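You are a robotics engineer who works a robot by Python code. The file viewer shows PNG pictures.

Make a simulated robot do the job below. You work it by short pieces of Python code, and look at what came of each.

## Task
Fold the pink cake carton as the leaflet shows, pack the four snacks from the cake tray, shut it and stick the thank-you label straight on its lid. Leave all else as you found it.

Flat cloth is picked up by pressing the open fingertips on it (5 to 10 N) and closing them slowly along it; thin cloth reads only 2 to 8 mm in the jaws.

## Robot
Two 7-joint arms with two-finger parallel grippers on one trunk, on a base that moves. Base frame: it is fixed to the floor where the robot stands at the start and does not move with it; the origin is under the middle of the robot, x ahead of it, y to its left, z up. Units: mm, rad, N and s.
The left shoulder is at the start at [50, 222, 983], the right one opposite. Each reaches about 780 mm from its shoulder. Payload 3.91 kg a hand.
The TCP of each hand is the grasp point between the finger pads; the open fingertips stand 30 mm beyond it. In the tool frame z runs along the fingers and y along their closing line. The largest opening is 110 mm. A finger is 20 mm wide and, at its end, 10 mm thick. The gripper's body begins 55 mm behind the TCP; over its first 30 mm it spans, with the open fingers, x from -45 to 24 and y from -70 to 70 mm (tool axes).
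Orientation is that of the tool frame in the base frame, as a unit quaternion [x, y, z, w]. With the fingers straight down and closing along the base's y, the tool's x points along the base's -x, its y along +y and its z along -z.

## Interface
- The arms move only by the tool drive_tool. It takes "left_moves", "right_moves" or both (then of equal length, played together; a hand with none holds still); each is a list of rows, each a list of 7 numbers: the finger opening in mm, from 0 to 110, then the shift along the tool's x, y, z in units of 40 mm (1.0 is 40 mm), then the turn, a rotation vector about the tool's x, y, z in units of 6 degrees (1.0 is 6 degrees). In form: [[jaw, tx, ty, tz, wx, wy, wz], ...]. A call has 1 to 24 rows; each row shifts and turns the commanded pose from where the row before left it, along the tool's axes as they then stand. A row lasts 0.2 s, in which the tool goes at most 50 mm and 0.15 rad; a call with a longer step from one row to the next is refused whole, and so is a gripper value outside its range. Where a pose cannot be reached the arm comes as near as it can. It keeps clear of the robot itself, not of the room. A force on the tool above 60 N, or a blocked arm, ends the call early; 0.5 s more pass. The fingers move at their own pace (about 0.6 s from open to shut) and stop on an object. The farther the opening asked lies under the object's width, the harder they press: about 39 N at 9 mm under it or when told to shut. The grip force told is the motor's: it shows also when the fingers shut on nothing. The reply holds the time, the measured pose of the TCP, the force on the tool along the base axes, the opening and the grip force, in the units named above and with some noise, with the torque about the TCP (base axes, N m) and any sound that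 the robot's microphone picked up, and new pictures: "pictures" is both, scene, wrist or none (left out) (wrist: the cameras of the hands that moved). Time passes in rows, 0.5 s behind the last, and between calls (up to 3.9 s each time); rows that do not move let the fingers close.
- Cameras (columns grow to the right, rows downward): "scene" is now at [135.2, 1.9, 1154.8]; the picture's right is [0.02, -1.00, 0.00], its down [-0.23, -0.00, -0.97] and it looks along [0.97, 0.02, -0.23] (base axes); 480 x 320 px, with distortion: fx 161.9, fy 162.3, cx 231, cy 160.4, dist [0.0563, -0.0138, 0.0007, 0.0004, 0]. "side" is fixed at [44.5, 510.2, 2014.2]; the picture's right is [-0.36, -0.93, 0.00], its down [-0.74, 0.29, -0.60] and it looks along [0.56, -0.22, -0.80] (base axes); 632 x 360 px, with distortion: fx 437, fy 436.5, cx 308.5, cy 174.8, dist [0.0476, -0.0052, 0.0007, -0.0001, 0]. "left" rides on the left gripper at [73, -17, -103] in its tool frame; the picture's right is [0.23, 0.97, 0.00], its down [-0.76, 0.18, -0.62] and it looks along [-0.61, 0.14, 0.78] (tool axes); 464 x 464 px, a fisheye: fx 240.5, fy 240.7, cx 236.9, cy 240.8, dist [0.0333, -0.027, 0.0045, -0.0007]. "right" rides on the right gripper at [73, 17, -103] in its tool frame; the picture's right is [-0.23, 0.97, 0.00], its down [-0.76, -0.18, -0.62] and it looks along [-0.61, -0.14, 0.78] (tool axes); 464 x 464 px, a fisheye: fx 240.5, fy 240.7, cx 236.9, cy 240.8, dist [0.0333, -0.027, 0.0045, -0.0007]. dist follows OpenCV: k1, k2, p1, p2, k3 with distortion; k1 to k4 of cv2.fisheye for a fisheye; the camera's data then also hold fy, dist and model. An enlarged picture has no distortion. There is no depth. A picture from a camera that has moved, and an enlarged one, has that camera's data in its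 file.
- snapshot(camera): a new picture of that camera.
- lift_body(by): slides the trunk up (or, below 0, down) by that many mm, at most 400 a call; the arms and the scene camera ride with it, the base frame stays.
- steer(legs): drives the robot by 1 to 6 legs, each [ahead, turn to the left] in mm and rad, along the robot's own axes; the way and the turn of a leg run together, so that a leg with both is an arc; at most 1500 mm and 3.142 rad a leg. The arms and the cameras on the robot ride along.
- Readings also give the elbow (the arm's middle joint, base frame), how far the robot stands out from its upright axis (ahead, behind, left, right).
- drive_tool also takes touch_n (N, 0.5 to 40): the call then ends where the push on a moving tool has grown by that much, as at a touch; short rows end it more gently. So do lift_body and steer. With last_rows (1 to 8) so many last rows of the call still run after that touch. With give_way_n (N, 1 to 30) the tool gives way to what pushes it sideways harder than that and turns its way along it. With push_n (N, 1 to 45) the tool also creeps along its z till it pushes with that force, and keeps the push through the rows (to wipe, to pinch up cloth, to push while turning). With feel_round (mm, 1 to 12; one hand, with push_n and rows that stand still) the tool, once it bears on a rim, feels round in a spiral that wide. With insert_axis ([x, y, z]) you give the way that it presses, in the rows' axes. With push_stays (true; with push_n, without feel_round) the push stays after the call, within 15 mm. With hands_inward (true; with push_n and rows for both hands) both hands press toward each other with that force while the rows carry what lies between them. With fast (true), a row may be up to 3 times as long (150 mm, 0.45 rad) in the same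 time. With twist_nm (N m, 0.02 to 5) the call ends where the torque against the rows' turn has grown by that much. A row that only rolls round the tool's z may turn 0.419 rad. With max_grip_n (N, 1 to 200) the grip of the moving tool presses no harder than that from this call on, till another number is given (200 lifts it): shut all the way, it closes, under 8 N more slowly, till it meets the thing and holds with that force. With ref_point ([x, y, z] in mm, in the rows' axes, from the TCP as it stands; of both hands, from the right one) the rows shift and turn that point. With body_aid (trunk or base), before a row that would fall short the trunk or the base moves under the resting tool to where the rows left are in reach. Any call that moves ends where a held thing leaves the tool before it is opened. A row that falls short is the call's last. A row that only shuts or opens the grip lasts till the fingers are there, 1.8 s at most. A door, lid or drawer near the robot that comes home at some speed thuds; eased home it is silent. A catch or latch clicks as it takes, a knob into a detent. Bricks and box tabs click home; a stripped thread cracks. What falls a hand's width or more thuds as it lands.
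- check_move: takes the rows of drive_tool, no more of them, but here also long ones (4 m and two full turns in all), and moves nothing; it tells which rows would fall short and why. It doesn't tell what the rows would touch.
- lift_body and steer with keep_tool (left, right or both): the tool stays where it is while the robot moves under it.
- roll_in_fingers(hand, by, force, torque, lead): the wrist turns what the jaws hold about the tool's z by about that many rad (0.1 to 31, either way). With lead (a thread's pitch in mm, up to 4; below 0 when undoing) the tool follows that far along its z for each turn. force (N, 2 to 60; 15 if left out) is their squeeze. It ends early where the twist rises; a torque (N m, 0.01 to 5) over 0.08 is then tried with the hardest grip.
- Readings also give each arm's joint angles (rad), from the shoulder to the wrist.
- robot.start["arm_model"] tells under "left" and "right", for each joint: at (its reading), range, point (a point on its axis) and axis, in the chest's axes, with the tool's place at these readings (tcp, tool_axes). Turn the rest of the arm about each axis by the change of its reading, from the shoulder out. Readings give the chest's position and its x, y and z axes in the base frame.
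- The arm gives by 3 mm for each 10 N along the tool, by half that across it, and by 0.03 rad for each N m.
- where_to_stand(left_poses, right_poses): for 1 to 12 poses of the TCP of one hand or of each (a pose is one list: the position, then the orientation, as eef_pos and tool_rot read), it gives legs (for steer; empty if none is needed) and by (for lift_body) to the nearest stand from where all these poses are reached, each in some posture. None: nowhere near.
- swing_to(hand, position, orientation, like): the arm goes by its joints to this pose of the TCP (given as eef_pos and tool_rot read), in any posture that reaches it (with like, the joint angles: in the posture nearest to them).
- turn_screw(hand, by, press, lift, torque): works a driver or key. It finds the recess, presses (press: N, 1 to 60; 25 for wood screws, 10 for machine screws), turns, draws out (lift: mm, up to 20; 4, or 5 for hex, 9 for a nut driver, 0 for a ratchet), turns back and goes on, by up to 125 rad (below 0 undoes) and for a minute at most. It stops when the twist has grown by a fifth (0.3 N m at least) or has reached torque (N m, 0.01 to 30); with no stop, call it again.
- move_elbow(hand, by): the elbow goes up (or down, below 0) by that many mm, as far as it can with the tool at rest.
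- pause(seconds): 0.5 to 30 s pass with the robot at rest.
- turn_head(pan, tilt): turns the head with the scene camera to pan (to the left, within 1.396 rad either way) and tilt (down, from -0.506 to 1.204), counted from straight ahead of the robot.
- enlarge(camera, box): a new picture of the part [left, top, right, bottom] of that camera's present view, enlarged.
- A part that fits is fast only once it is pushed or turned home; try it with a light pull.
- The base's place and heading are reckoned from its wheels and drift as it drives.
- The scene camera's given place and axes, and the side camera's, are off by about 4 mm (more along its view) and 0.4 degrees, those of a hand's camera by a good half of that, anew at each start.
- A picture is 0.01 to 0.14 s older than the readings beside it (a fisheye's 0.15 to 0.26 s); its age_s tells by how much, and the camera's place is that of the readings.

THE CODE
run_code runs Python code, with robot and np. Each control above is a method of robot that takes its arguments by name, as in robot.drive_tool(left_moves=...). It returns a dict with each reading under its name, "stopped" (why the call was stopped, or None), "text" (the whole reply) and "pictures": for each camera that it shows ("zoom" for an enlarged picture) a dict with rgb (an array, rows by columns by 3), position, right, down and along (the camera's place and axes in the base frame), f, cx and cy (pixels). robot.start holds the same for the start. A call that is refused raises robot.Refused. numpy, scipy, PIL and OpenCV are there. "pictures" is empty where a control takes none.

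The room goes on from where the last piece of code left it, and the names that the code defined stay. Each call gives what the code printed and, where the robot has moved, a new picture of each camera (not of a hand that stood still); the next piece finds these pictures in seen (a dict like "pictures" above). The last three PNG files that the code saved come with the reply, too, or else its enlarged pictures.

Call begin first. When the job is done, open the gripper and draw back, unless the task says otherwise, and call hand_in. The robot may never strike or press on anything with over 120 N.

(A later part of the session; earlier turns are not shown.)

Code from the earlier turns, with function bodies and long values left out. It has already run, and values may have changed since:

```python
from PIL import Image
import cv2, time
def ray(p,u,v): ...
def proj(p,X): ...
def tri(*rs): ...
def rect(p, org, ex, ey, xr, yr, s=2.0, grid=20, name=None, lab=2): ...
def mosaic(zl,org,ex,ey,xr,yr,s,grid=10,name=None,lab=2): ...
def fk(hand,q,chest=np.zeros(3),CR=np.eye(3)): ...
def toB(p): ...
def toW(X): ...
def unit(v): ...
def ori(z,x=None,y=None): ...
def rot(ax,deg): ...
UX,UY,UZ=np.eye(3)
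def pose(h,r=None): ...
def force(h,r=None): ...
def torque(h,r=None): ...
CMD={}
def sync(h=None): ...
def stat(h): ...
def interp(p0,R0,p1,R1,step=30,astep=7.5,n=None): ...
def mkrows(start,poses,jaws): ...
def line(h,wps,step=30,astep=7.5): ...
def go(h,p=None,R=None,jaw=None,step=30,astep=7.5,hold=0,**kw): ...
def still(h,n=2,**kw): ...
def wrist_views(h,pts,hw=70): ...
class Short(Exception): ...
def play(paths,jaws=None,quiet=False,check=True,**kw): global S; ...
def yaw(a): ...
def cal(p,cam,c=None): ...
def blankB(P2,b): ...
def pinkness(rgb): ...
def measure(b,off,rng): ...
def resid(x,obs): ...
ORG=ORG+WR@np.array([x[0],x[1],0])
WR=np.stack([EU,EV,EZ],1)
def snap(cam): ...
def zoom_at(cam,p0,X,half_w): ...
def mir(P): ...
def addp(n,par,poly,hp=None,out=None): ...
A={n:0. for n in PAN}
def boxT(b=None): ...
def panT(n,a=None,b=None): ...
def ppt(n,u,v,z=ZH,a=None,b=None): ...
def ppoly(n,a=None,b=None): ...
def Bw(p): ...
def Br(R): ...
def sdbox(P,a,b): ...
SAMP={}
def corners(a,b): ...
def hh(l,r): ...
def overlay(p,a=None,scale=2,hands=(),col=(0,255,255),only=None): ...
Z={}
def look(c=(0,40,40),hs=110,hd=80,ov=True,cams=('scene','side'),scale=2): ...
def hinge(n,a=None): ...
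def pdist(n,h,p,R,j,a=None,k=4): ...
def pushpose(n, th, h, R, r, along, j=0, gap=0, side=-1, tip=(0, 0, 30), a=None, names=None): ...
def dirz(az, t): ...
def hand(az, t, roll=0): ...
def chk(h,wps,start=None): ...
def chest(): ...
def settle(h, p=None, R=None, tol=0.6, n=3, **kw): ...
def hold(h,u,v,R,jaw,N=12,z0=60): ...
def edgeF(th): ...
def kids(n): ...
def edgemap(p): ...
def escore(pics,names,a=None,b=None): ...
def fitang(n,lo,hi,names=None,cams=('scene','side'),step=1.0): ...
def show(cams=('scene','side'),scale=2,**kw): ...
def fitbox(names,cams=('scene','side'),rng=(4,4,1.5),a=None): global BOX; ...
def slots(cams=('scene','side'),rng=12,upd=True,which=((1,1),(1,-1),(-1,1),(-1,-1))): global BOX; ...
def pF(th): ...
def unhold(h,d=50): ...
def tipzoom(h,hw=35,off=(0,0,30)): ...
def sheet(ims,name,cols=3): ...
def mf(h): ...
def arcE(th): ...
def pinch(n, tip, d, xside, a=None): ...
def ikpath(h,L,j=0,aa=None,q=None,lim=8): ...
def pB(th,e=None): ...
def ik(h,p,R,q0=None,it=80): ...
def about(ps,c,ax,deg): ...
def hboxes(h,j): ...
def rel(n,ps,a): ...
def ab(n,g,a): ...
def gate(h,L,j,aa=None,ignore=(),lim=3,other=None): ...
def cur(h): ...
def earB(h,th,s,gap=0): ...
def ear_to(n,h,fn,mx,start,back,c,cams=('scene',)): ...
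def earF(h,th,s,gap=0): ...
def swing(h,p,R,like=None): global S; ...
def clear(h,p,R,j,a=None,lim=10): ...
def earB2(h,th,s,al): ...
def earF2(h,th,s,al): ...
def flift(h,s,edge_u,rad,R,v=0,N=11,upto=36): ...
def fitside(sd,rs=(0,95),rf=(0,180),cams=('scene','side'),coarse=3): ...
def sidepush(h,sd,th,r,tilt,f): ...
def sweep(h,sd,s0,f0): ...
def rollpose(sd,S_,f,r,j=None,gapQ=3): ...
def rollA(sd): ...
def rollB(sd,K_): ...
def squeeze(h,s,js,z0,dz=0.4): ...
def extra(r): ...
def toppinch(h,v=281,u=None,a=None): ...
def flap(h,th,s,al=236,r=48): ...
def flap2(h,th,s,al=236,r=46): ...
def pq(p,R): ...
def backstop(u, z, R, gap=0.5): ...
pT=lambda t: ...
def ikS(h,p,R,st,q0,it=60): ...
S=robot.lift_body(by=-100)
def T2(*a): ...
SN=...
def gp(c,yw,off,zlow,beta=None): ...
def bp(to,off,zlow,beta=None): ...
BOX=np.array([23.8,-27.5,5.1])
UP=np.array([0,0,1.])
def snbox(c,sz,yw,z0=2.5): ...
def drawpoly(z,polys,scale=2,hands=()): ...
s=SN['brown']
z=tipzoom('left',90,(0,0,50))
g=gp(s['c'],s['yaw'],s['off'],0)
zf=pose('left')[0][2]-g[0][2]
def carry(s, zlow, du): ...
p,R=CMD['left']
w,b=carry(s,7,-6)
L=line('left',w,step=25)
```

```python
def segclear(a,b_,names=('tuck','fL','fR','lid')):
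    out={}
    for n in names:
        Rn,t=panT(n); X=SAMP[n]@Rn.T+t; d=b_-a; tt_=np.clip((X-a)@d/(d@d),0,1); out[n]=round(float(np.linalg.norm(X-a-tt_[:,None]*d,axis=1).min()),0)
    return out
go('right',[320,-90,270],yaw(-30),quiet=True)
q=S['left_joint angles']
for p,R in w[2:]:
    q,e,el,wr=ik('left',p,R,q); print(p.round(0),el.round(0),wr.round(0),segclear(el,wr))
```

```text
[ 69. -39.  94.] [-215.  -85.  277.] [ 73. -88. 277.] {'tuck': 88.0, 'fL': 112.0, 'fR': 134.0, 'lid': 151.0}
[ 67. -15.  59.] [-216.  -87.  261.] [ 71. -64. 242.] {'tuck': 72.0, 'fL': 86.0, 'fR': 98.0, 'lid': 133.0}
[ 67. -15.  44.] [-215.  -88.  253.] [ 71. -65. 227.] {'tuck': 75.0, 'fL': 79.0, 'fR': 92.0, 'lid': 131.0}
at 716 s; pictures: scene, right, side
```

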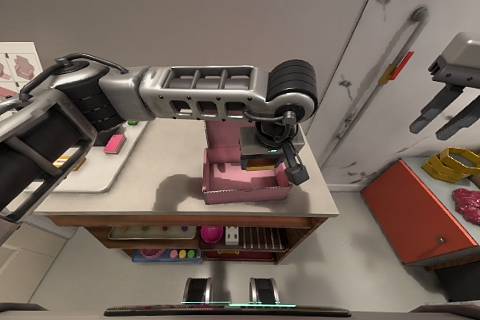

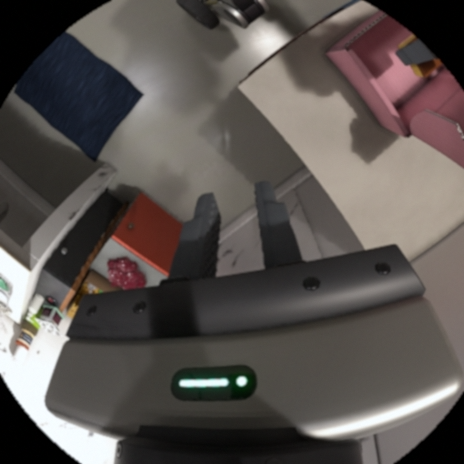

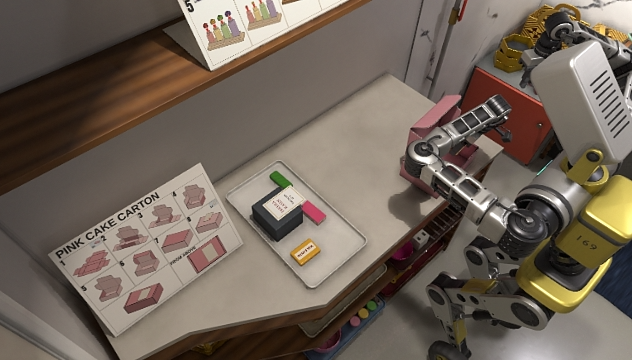

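```python
play({'left':line('left',w[2:],step=15)})
b2=bp(s['to'],s['off'],7)
settle('left',b2[0]+UP*5,b2[1],n=1)
go('left',b2[0]-UP*3,b2[1],step=1.0,touch_n=3); print('lowest tip z',pose('left')[0][2]-b2[0][2]+7)
still('left',3)
Z['left']=tipzoom('left',130,(15,0,30)); Image.fromarray(overlay(Z['left'],scale=2,hands=[('left',*pose('left'),69.6)])).save('a.png')
```

```text
L p=[ 66.6 -15.5  39.5] z=[-0.03  0.26 -0.97] x=[ 0.09 -0.96 -0.26] F=[ 0.3 -0.3 -0.6] T=[-0.03 -0.04  0.01] open=69.6 g=8.4 q=[ 1.4  -0.01 -1.67  1.54 -2.    1.5  -1.47]
L p=[ 72.7 -14.2  45.3] z=[-0.02  0.26 -0.97] x=[ 0.09 -0.96 -0.26] F=[-1.1  0.5  0. ] T=[-0.02  0.05 -0.02] open=69.6 g=8.0 q=[ 1.41 -0.02 -1.66  1.52 -2.    1.5  -1.48]
  >> stopped in row 10 (left hand): the force on the tool changed by as much as was asked; the commanded pose now lies on the row's line, as far along as the tool got
L p=[ 71.6 -15.8  36.1] z=[-0.02  0.26 -0.97] x=[ 0.09 -0.96 -0.26] F=[ 0.9 -0.   0.6] T=[-0.02 -0.   -0.01] open=69.6 g=8.2 q=[ 1.4  -0.02 -1.67  1.52 -2.01  1.49 -1.47]
lowest tip z 4.534034760302653
  >> lFm [ 0.09 -0.1   0.32] | rFm [-0.09  0.04  0.06]
L p=[ 71.6 -15.4  36.3] z=[-0.02  0.25 -0.97] x=[ 0.09 -0.96 -0.25] F=[ 0.  -0.2  1. ] T=[ 0.04 -0.    0.01] open=69.6 g=8.1 q=[ 1.4  -0.02 -1.67  1.52 -2.    1.49 -1.47]
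at 722 s; pictures: scene, left, side, a.png
```

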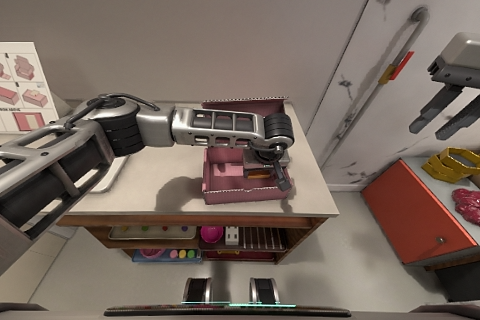

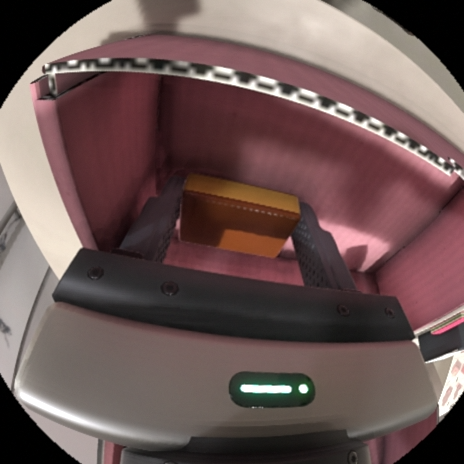

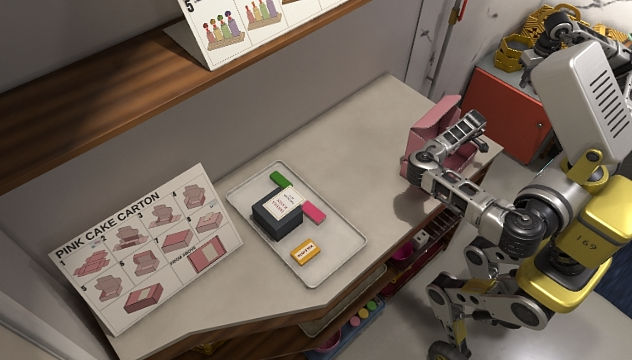

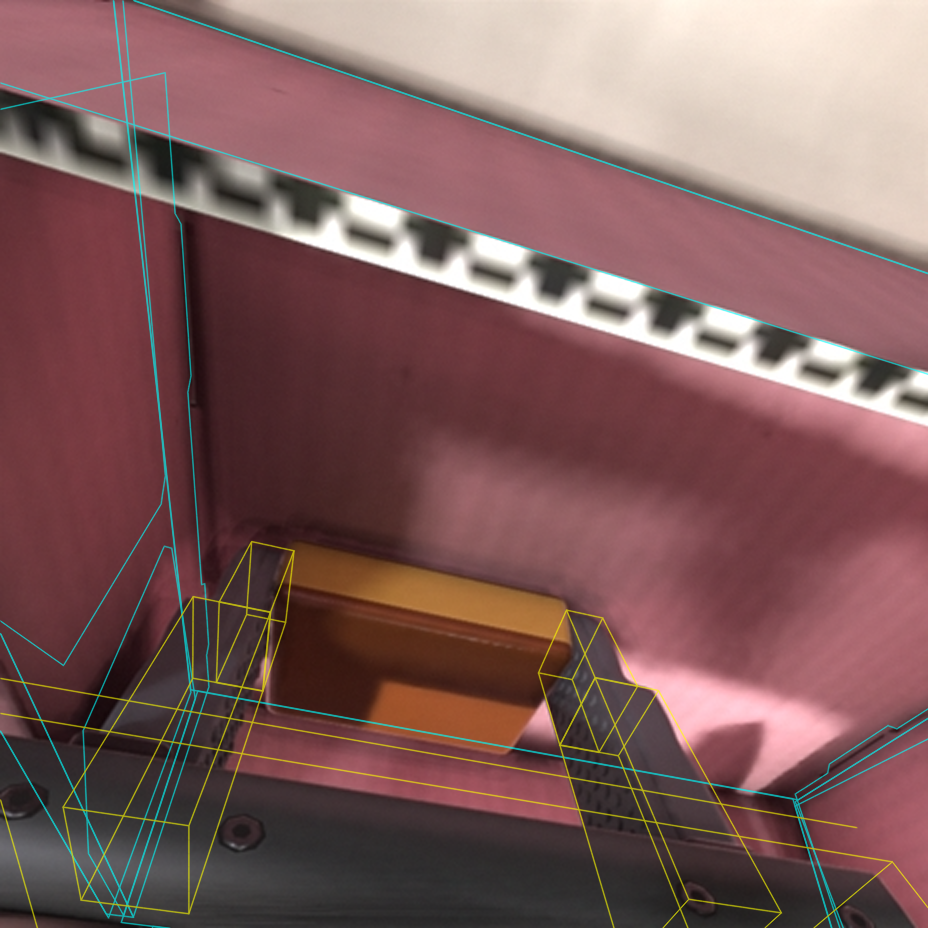

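```python
def release(width,w,du):
    sync(); p,R=CMD['left']
    play({'left':[CMD['left']]*5},{'left':width+5.5},quiet=True)
    go('left',p+UP*22,step=6,quiet=True)
    play({'left':line('left',[(w[3][0]+UP*10,R),w[2],w[1]],step=18)})
release(69.6,w,-6)
Z['left']=tipzoom('left',130,(0,0,90)); Image.fromarray(drawpoly(Z['left'],[snbox(Bw([*s['to'],0]),s['sz'],BOX[2])])).save('a.png')
play({'left':line('left',[w[0],([-420,-10,150],w[0][1])])})
s=SN['yellow']
for dy in (0,4,8,12):
    g=gp(s['c'],s['yaw']+dy,s['off'],5); print(dy,chk('left',[(g[0]+UP*100,g[1]),g])[:120])
for be in (8,0):
    g=gp(s['c'],s['yaw'],s['off'],5,be); print('b',be,chk('left',[(g[0]+UP*100,g[1]),g])[:120])
look((20,-10,60),90,80)
```

```text
>> lFm [-0.06  0.27  0.04] | rFm [-0.04 -0.03 -0.18]
L p=[ 57.6 -64.7 143.2] z=[-0.02  0.26 -0.96] x=[ 0.08 -0.96 -0.27] F=[ 0.1 -0.   0.4] T=[-0.02 -0.    0.02] open=74.6 g=0.1 q=[ 1.57  0.03 -1.5   1.78 -1.82  1.7  -1.33]
L p=[-417.5   -6.5  148.6] z=[-0.02  0.26 -0.96] x=[ 0.08 -0.96 -0.26] F=[ 0.4 -0.4  0.4] T=[ 0.    0.01 -0.01] open=74.6 g=0.0 q=[ 1.44  1.44 -1.34  1.91 -1.69  1.44 -2.58]
0 left hand would fall short: row 1, 2 (row 1: joint 7 at its end (1 is at the shoulder); short by 22.0 mm and 0.017 rad; 
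4 every row is in reach
8 every row is in reach
12 every row is in reach
b 8 left hand would fall short: row 1, 2 (row 1: joint 7 at its end (1 is at the shoulder); short by 28.0 mm and 0.035 rad; 
b 0 left hand would fall short: row 1, 2 (row 1: joint 7 at its end (1 is at the shoulder); short by 34.0 mm and 0.07 rad; a
at 730 s; pictures: scene, left, side, a.png, b.png
```

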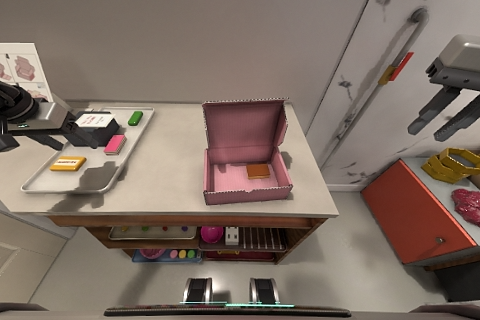

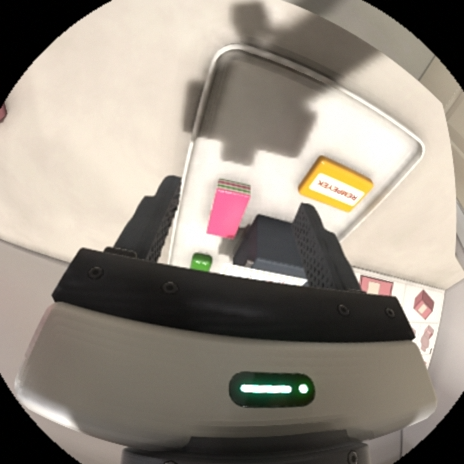

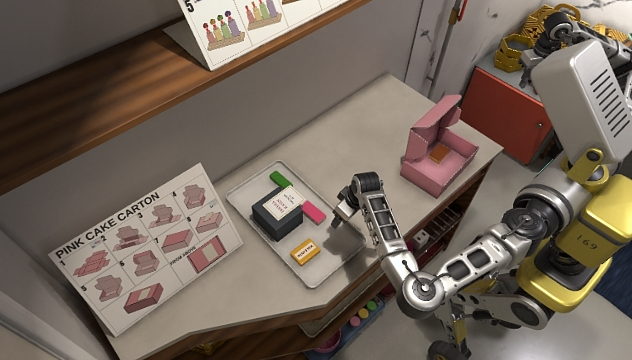

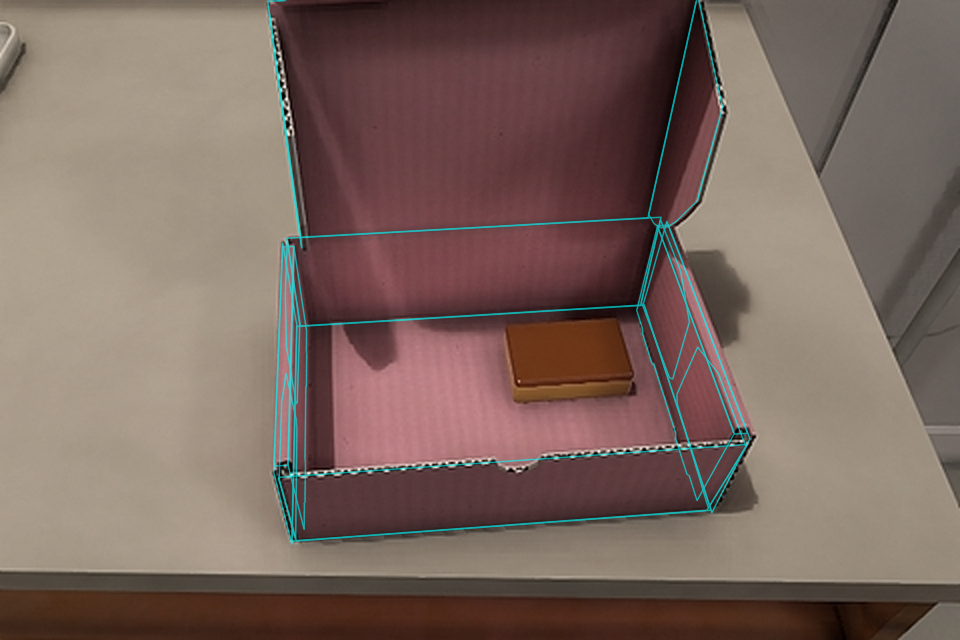

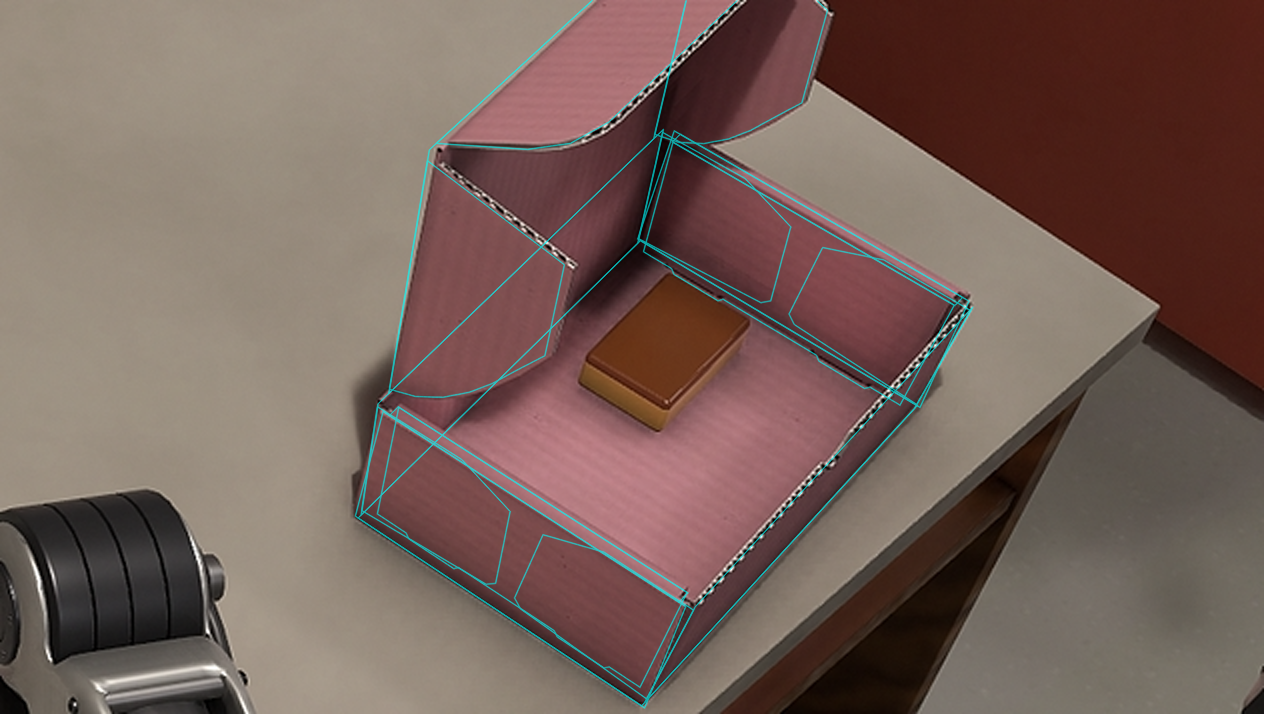

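```python
def boxtop(z=21,cams=('scene','side'),name='b.png',s_=3):
    Rb_,t=boxT(); ims=[rect(Z[c],toB(t+[0,0,z]),WR@Rb_[:,0],WR@Rb_[:,1],(-125,125),(-95,95),s=s_,grid=10) for c in cams]
    sheet(ims,name,len(ims))
boxtop()
s=SN['yellow']; s['yaw']=4.5; s['off']=0
g=gp(s['c'],s['yaw'],s['off'],4)
sync(); play({'left':line('left',[(g[0]+UP*100,g[1]),(g[0]+UP*35,g[1])])},{'left':94})
settle('left',g[0]+UP*28,g[1],n=1)
z=tipzoom('left',90,(0,0,45))
Image.fromarray(drawpoly(z,[snbox(s['c'],s['sz'],0.7,2)],hands=[('left',*cur('left'))])).save('a.png')
```

```text
L p=[-540.8   20.1   72.4] z=[-0.03  0.25 -0.97] x=[ 0.08 -0.96 -0.25] F=[ 0.3  0.2 -0.9] T=[ 0.01 -0.03  0.02] open=93.6 g=0.1 q=[ 1.36  1.4  -1.54  1.44 -1.63  1.14 -3.  ]
Traceback (most recent call last):
  File "code120", line 9, in <module>
    settle('left',g[0]+UP*28,g[1],n=1)
    ~~~~~~^^^^^^^^^^^^^^^^^^^^^^^^^^^^
  File "code26", line 8, in settle
    go(h,p,R,quiet=True,**kw)
    ~~^^^^^^^^^^^^^^^^^^^^^^^
  File "code12", line 74, in go
    return play({h:L},{h:jaw},**kw)
  File "code17", line 14, in play
    if 'every row is in reach' not in c['text']: raise Short(f'chunk {i}: '+c['text'])
                                                 ^^^^^^^^^^^^^^^^^^^^^^^^^^^^^^^^^^^^^
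Short: chunk 0: left hand would fall short: row 1 (row 1: joint 7 at its end (1 is at the shoulder); short by 9.0 mm and 0.017 rad; another posture of the arm reaches the last pose; with body_aid the robot looks for a place from which the rows are in reach)
at 733 s; pictures: scene, left, side, b.png
```

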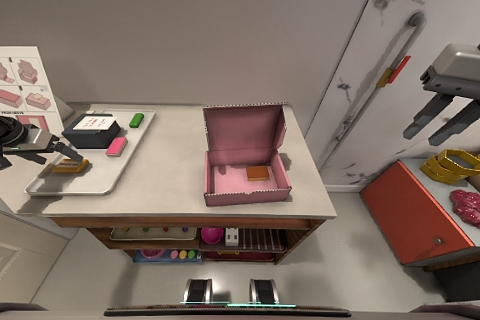

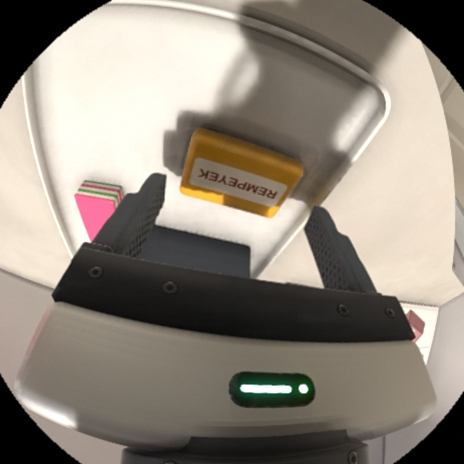

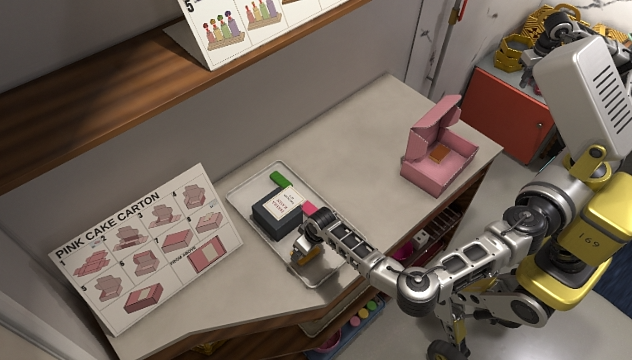

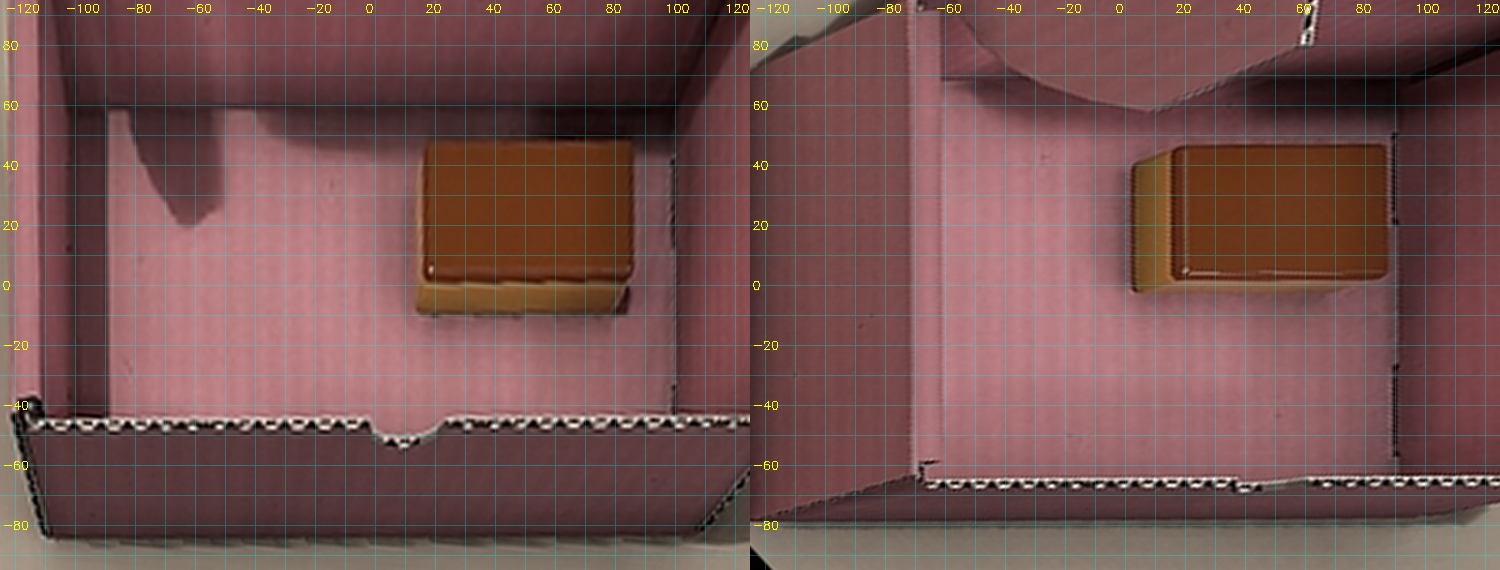

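```python
s['yaw']=8.5
g=gp(s['c'],s['yaw'],s['off'],4)
sync(); play({'left':line('left',[(g[0]+UP*32,g[1])])},{'left':97})
settle('left',g[0]+UP*26,g[1],n=1)
z=tipzoom('left',90,(0,0,45))
Image.fromarray(drawpoly(z,[snbox(s['c'],s['sz'],0.7,2)],hands=[('left',*cur('left'))])).save('a.png')
print(chk('left',[g]))
```

```text
L p=[-544.9   22.4   66. ] z=[-0.03  0.26 -0.97] x=[ 0.13 -0.96 -0.26] F=[ 0.2 -0.2 -0.2] T=[ 0.   -0.04 -0.02] open=96.7 g=0.0 q=[ 1.35  1.39 -1.54  1.41 -1.62  1.12 -2.97]
L p=[-539.4   21.5   62.8] z=[-0.03  0.26 -0.97] x=[ 0.15 -0.95 -0.26] F=[-0.2 -0.2  0.1] T=[-0.02 -0.    0.03] open=96.7 g=0.1 q=[ 1.34  1.39 -1.54  1.44 -1.63  1.11 -2.94]
every row is in reach
at 734 s; pictures: scene, left, side, a.png
```

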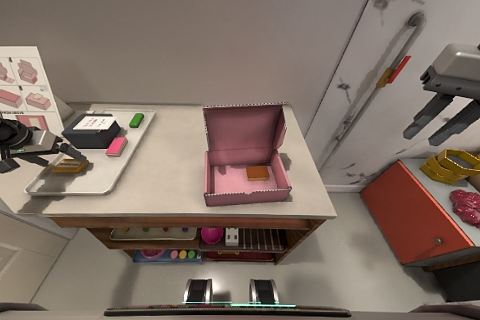

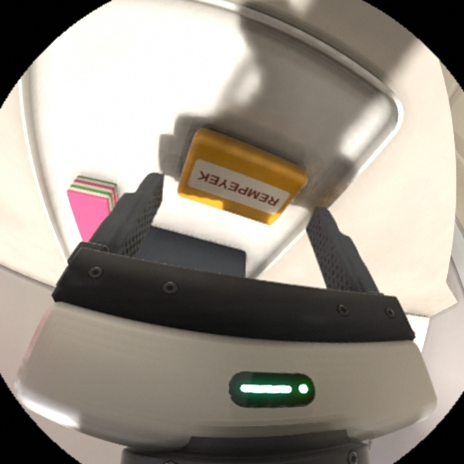

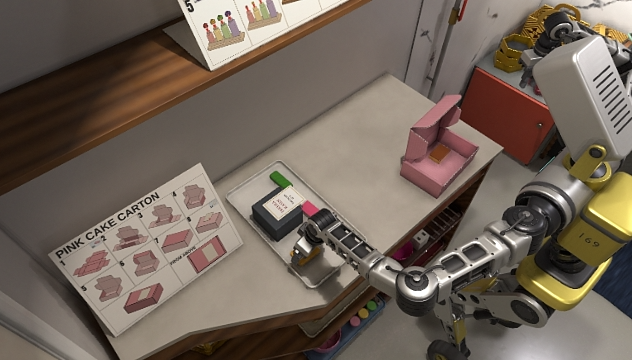

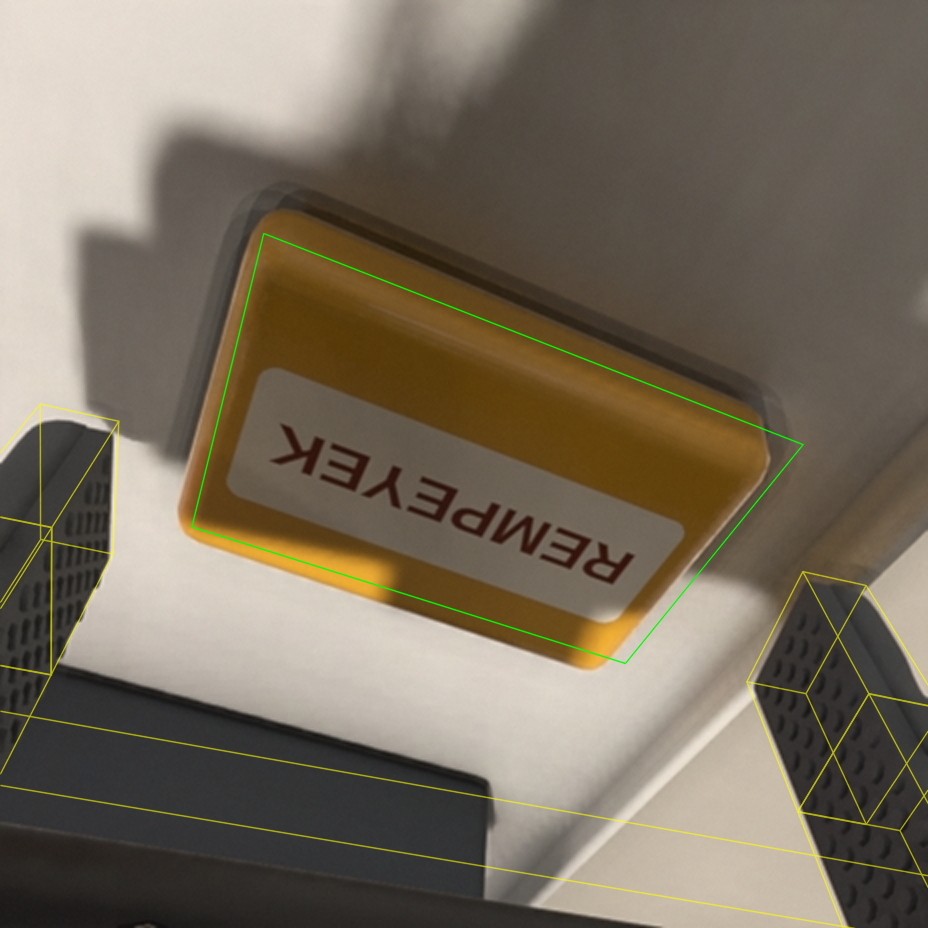

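```python
s['c']=(-540,30)
g=gp(s['c'],s['yaw'],s['off'],4.2)
play({'left':line('left',[(g[0]+UP*18,g[1])],step=5)+[(g[0]+UP*18,g[1])]*2},{'left':93},quiet=True)
go('left',g[0],g[1],step=3,touch_n=4); print('tip z',pose('left')[0][2]-g[0][2]+4.2)
if not S['stopped']:
    play({'left':[CMD['left']]*12},{'left':0},max_grip_n=6)
    z=tipzoom('left',90,(0,0,30)); Image.fromarray(cv2.resize(z['rgb'],None,fx=2,fy=2)).save('a.png')
```

```text
>> lFm [-0.43 -0.29 -0.27] | rFm [-0.37  0.25 -0.12]
L p=[-539.6   23.7   35.7] z=[-0.04  0.25 -0.97] x=[ 0.15 -0.96 -0.25] F=[-0.1  0.5  1.1] T=[-0.   -0.06  0.02] open=94.8 g=0.0 q=[ 1.29  1.36 -1.56  1.4  -1.64  1.05 -2.93]
tip z 4.134034760302673
  >> lFm [-0.33  0.03  2.52] | rFm [-0.13  0.1   0.13]
L p=[-539.4   23.5   35.6] z=[-0.04  0.26 -0.97] x=[ 0.14 -0.95 -0.26] F=[-1.   0.5  2.9] T=[ 0.06 -0.02  0.01] open=84.4 g=5.9 q=[ 1.29  1.36 -1.56  1.4  -1.64  1.04 -2.93]
at 740 s; pictures: scene, left, side, a.png
```

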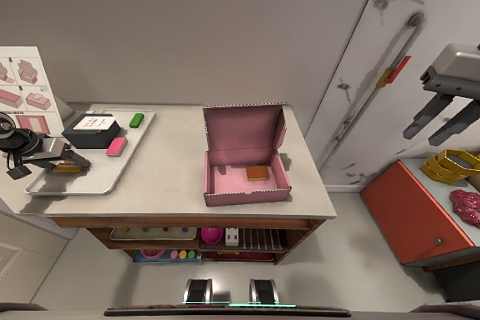

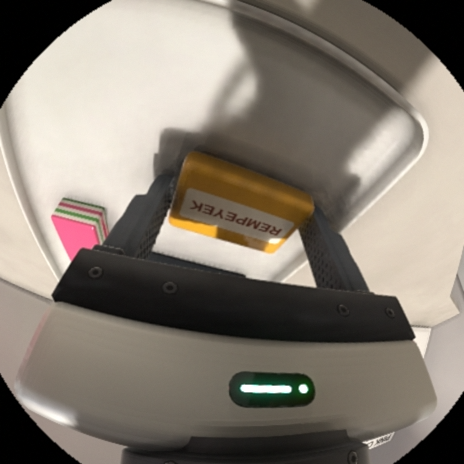

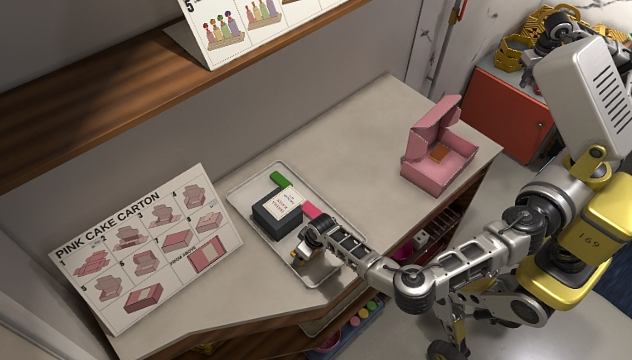

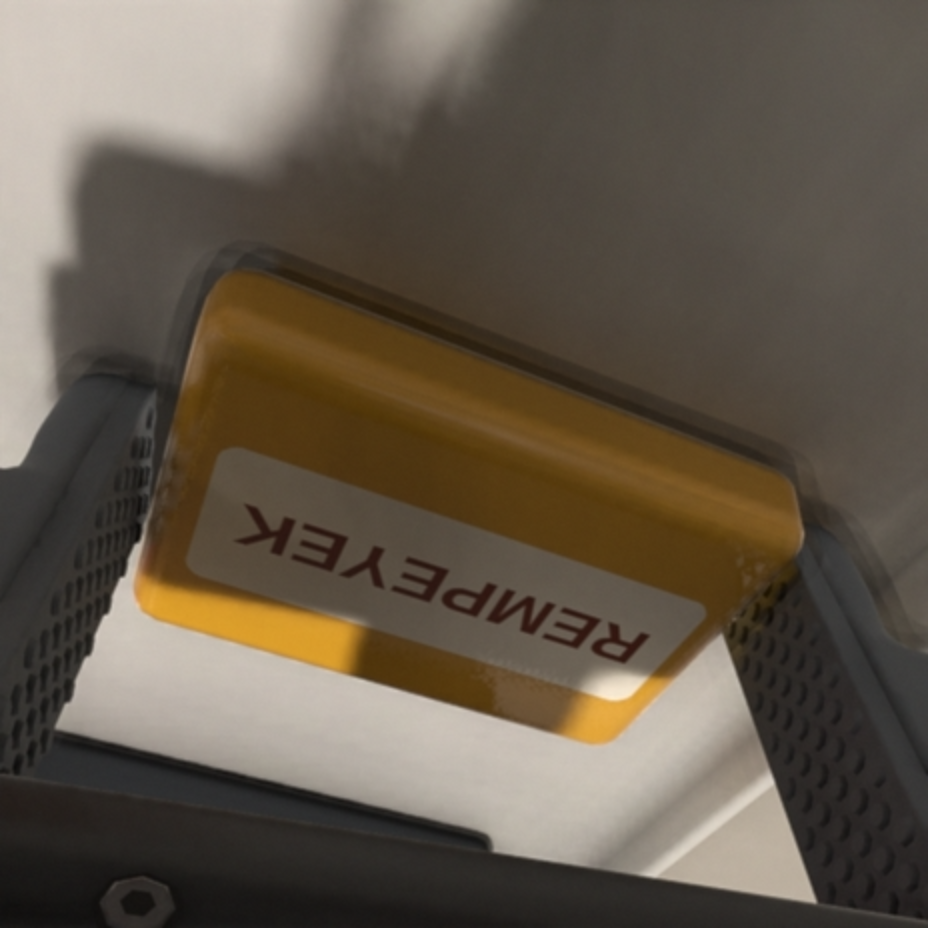

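```python
go('left',CMD['left'][0]+UP*1.2,hold=7)
z=tipzoom('left',90,(0,0,30)); Image.fromarray(cv2.resize(z['rgb'],None,fx=2,fy=2)).save('a.png')
```

```text
>> lFm [ 0.17 -0.14  0.13] | rFm [-0.17 -0.13 -0.01]
L p=[-539.4   23.5   35.6] z=[-0.04  0.26 -0.97] x=[ 0.14 -0.96 -0.26] F=[ 0.9 -0.2  0.6] T=[-0.03  0.    0.05] open=84.4 g=5.7 q=[ 1.29  1.36 -1.56  1.4  -1.64  1.05 -2.93]
at 742 s; pictures: scene, side, a.png
```

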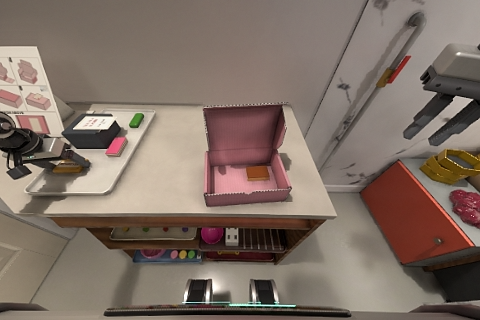

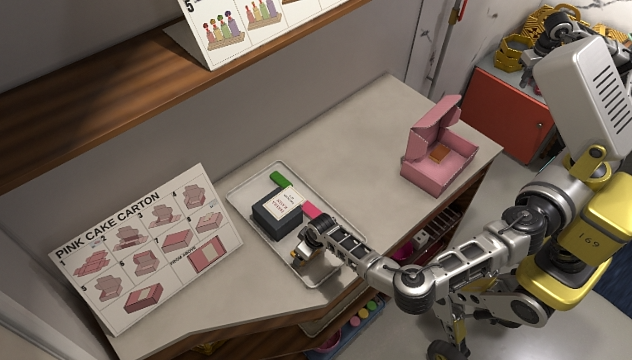

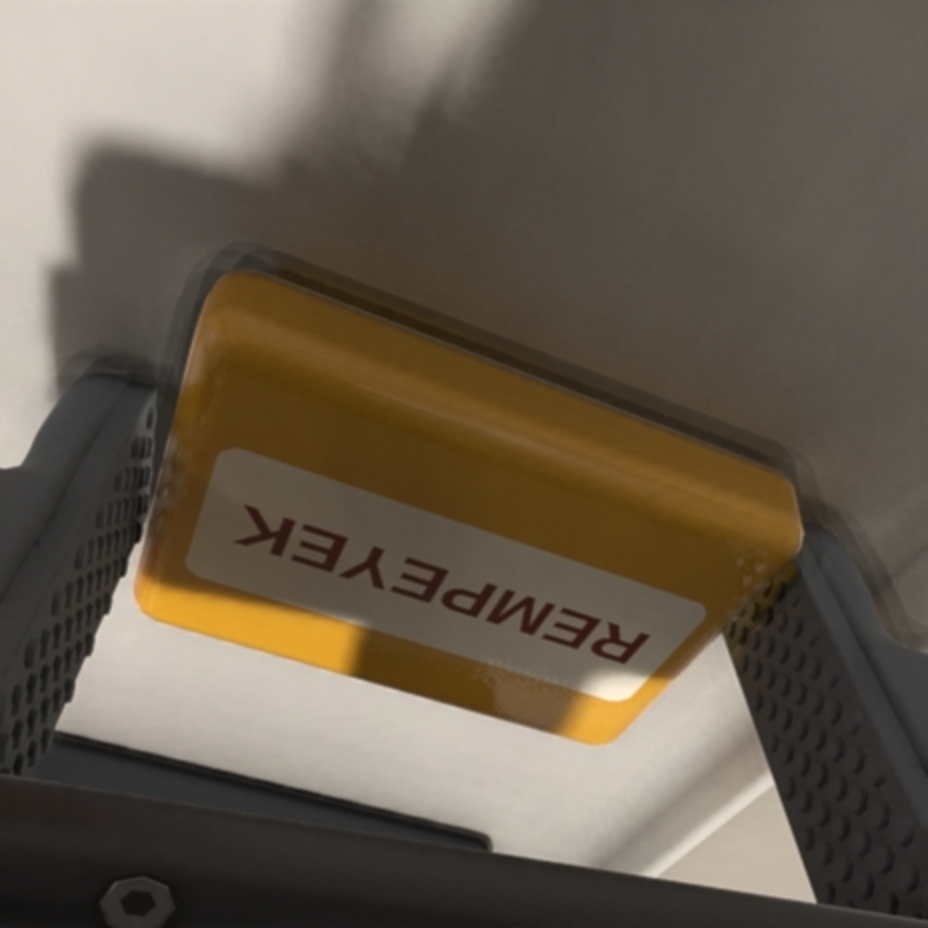

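```python
p,R=CMD['left']; c3=np.array([*s['c'],0.])
pa=about((p+UP*2,R),c3,UZ,8)
play({'left':line('left',[(p+UP*2,R)],step=2)+line('left',[pa],step=3,astep=2)[1:]+[(pa[0]-UP*1.5,pa[1])]*2},quiet=True)
play({'left':[CMD['left']]*4},{'left':92},quiet=True)
play({'left':line('left',[(p+UP*0.7,R)],step=3,astep=3)+[(p+UP*0.7,R)]*2},quiet=True)
play({'left':[CMD['left']]*12},{'left':0},max_grip_n=6)
z=tipzoom('left',90,(0,0,30)); Image.fromarray(cv2.resize(z['rgb'],None,fx=2,fy=2)).save('a.png')
```

```text
>> lFm [ 0.04 -0.1   0.2 ] | rFm [ 0.27 -0.09  0.15]
  >> lFm [-0.1  -0.12 -0.4 ] | rFm [-0.13 -0.04 -0.28]
  >> lFm [-0.13  0.16  0.22] | rFm [-0.07 -0.04  0.11]
L p=[-537.9   23.1   38.4] z=[-0.04  0.25 -0.97] x=[ 0.14 -0.96 -0.25] F=[ 0.1 -0.3 -1. ] T=[ 0.    0.   -0.01] open=79.7 g=8.5 q=[ 1.27  1.36 -1.55  1.4  -1.64  1.04 -2.93]
at 749 s; pictures: scene, left, side, a.png
```

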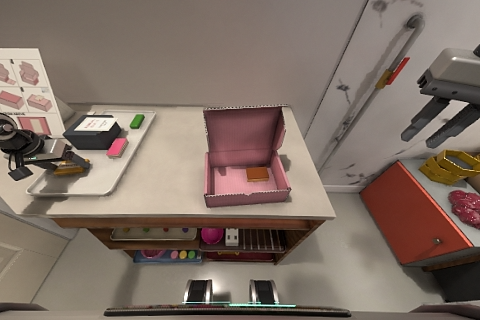

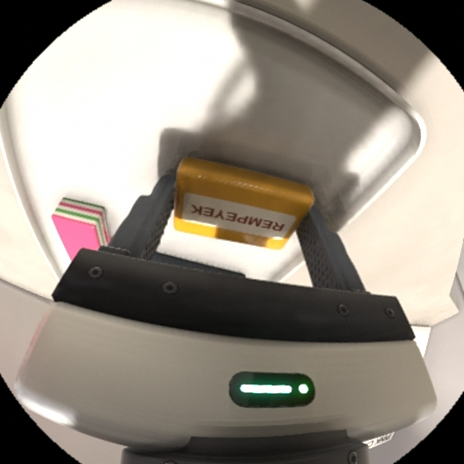

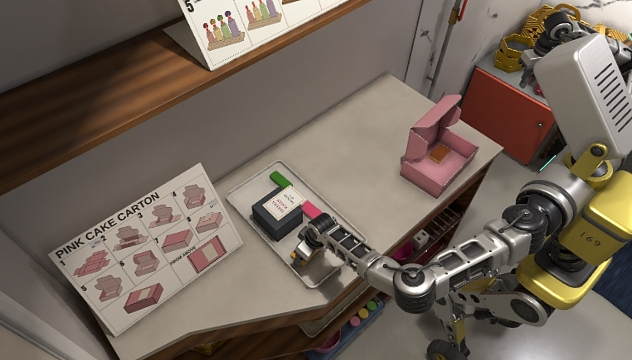

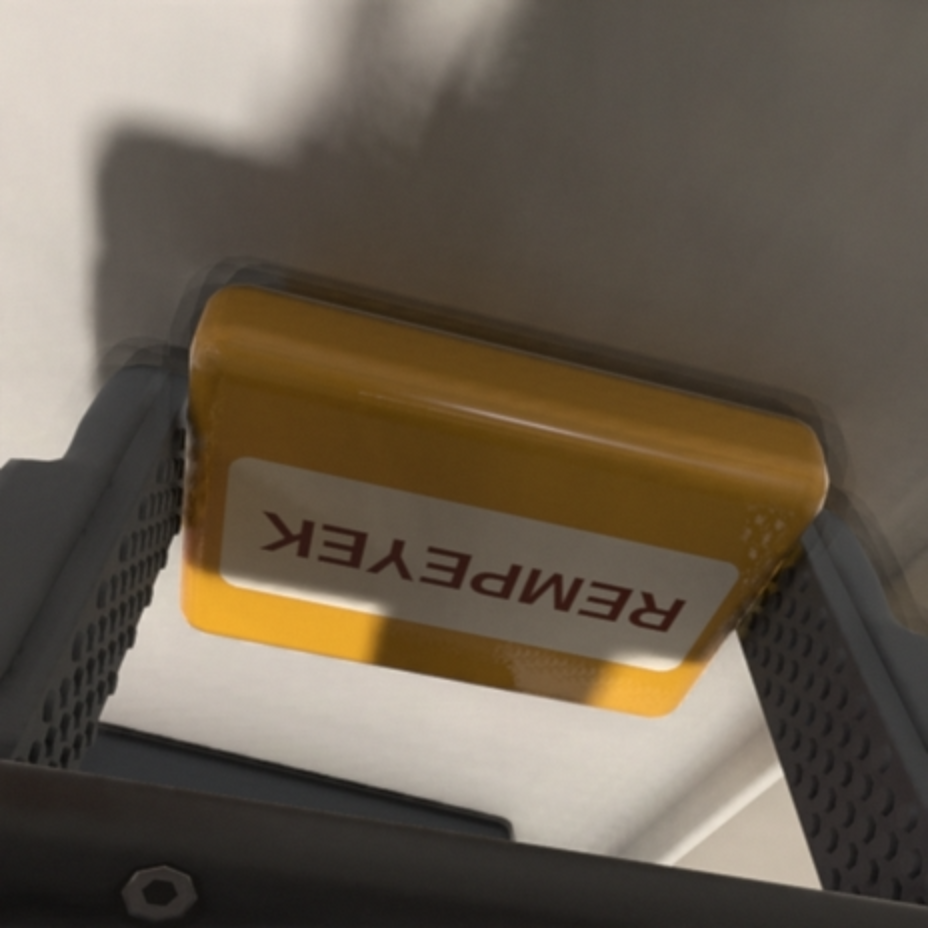

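```python
sync(); p,R=CMD['left']
go('left',p+UP*8,step=4,quiet=True); go('left',p+UP*100+[15,-15,0],step=25,hold=3); print('weight',mf('left'))
s['to']=(45,-30.5)
w,b=carry(s,5,-6)
L=line('left',w,step=25); gate('left',L,80,other=cur('right'))
play({'left':line('left',w[:2],step=30)}); play({'left':line('left',w[2:4],step=15)})
Z['left']=tipzoom('left',130,(15,0,30)); Image.fromarray(overlay(Z['left'],scale=2,hands=[('left',*pose('left'),80)])).save('a.png')
```

```text
>> lFm [ 0.05 -0.15 -0.13] | rFm [-0.03  0.46 -0.02]
L p=[-524.4    7.3  138.1] z=[-0.04  0.25 -0.97] x=[ 0.14 -0.96 -0.26] F=[-0.6  0.7 -0.3] T=[-0.03 -0.01 -0.03] open=79.7 g=9.2 q=[ 1.42  1.46 -1.42  1.58 -1.66  1.33 -2.87]
weight [ 0.05 -0.15 -0.13]
clear {'hand': (138.6, 'wrist', 'cam', 24), 'TR': (11.4, 'fin-', 27), 'IR': (11.4, 'fin-', 27), 'floor': (8.1, 'tip+', 29), 'F': (13.0, 'bar', 29), 'table': (10.0, 'tip+', 29)}
L p=[ 52.6 -65.1 139.5] z=[-0.03  0.26 -0.97] x=[ 0.09 -0.96 -0.26] F=[0.3 0.2 0.4] T=[-0.02 -0.    0.  ] open=79.7 g=9.3 q=[ 1.5   0.04 -1.51  1.8  -1.87  1.71 -1.33]
L p=[ 64.  -62.   54.3] z=[-0.02  0.26 -0.97] x=[ 0.09 -0.96 -0.26] F=[ 0.   0.1 -0.5] T=[-0.02  0.01  0.02] open=79.7 g=8.7 q=[ 1.38  0.01 -1.68  1.71 -2.03  1.56 -1.32]
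at 758 s; pictures: scene, left, side, a.png
```

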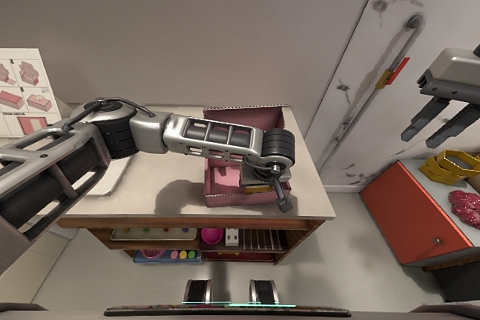

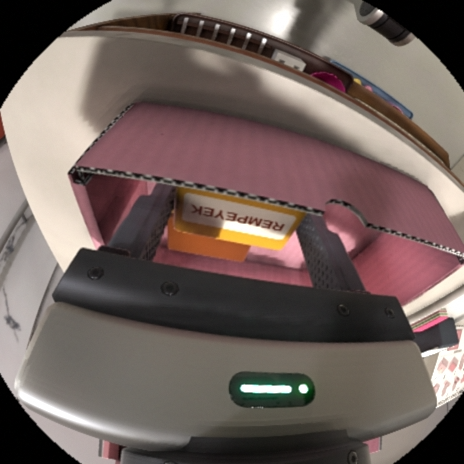

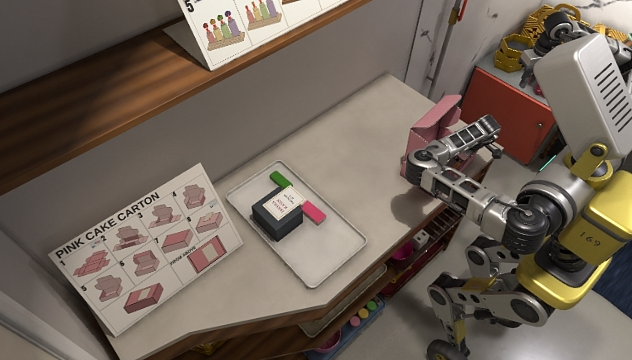

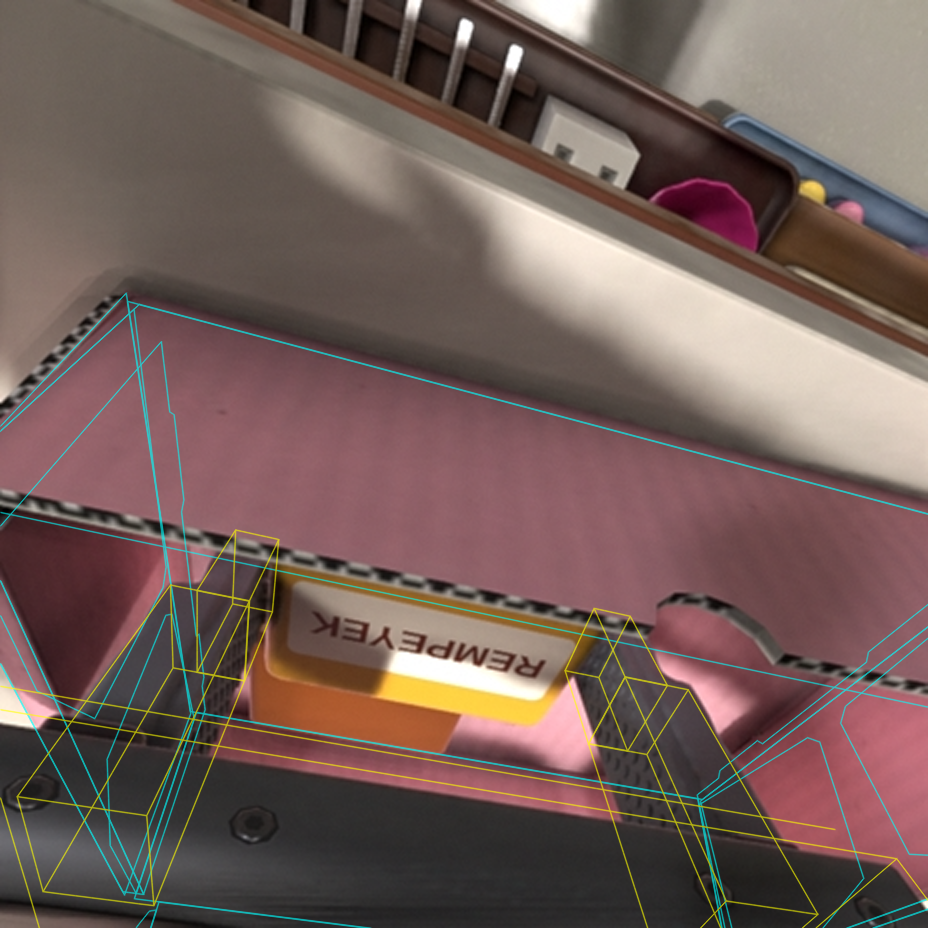

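```python
go('left',b[0]+UP*6,b[1],step=3,touch_n=3); print(S['stopped'])
if not S['stopped']:
    b2=bp(s['to'],s['off'],5)
    settle('left',b2[0]+UP*5,b2[1],n=1)
    go('left',b2[0]-UP*2.5,b2[1],step=1.0,touch_n=3); print('lowest tip z',pose('left')[0][2]-b2[0][2]+5)
    still('left',3)
```

```text
L p=[ 65.2 -61.2  40. ] z=[-0.03  0.26 -0.97] x=[ 0.09 -0.96 -0.26] F=[-1.1  0.6  0.2] T=[-0.    0.02  0.04] open=79.7 g=8.8 q=[ 1.35  0.   -1.7   1.69 -2.06  1.53 -1.32]
None
L p=[ 72.2 -62.7  43.7] z=[-0.02  0.26 -0.97] x=[ 0.09 -0.96 -0.26] F=[-0.1 -0.4  0.1] T=[ 0.04  0.   -0.01] open=79.7 g=8.3 q=[ 1.36 -0.02 -1.7   1.67 -2.05  1.54 -1.32]
  >> stopped in row 10 (left hand): the force on the tool changed by as much as was asked; the commanded pose now lies on the row's line, as far along as the tool got
L p=[ 72.1 -60.5  36. ] z=[-0.02  0.26 -0.97] x=[ 0.09 -0.96 -0.26] F=[-0.  -0.4  0.6] T=[-0.08  0.01  0.03] open=79.7 g=8.9 q=[ 1.35 -0.02 -1.71  1.66 -2.06  1.52 -1.33]
lowest tip z 4.434034760302744
  >> lFm [ 0.27 -0.22  0.12] | rFm [ 0.04 -0.24 -0.25]
L p=[ 72.  -60.4  36. ] z=[-0.02  0.26 -0.97] x=[ 0.09 -0.96 -0.26] F=[ 0.6 -0.4 -0.3] T=[ 0.01 -0.    0.  ] open=79.7 g=8.8 q=[ 1.35 -0.02 -1.71  1.66 -2.06  1.52 -1.33]
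at 763 s; pictures: scene, left, side
```

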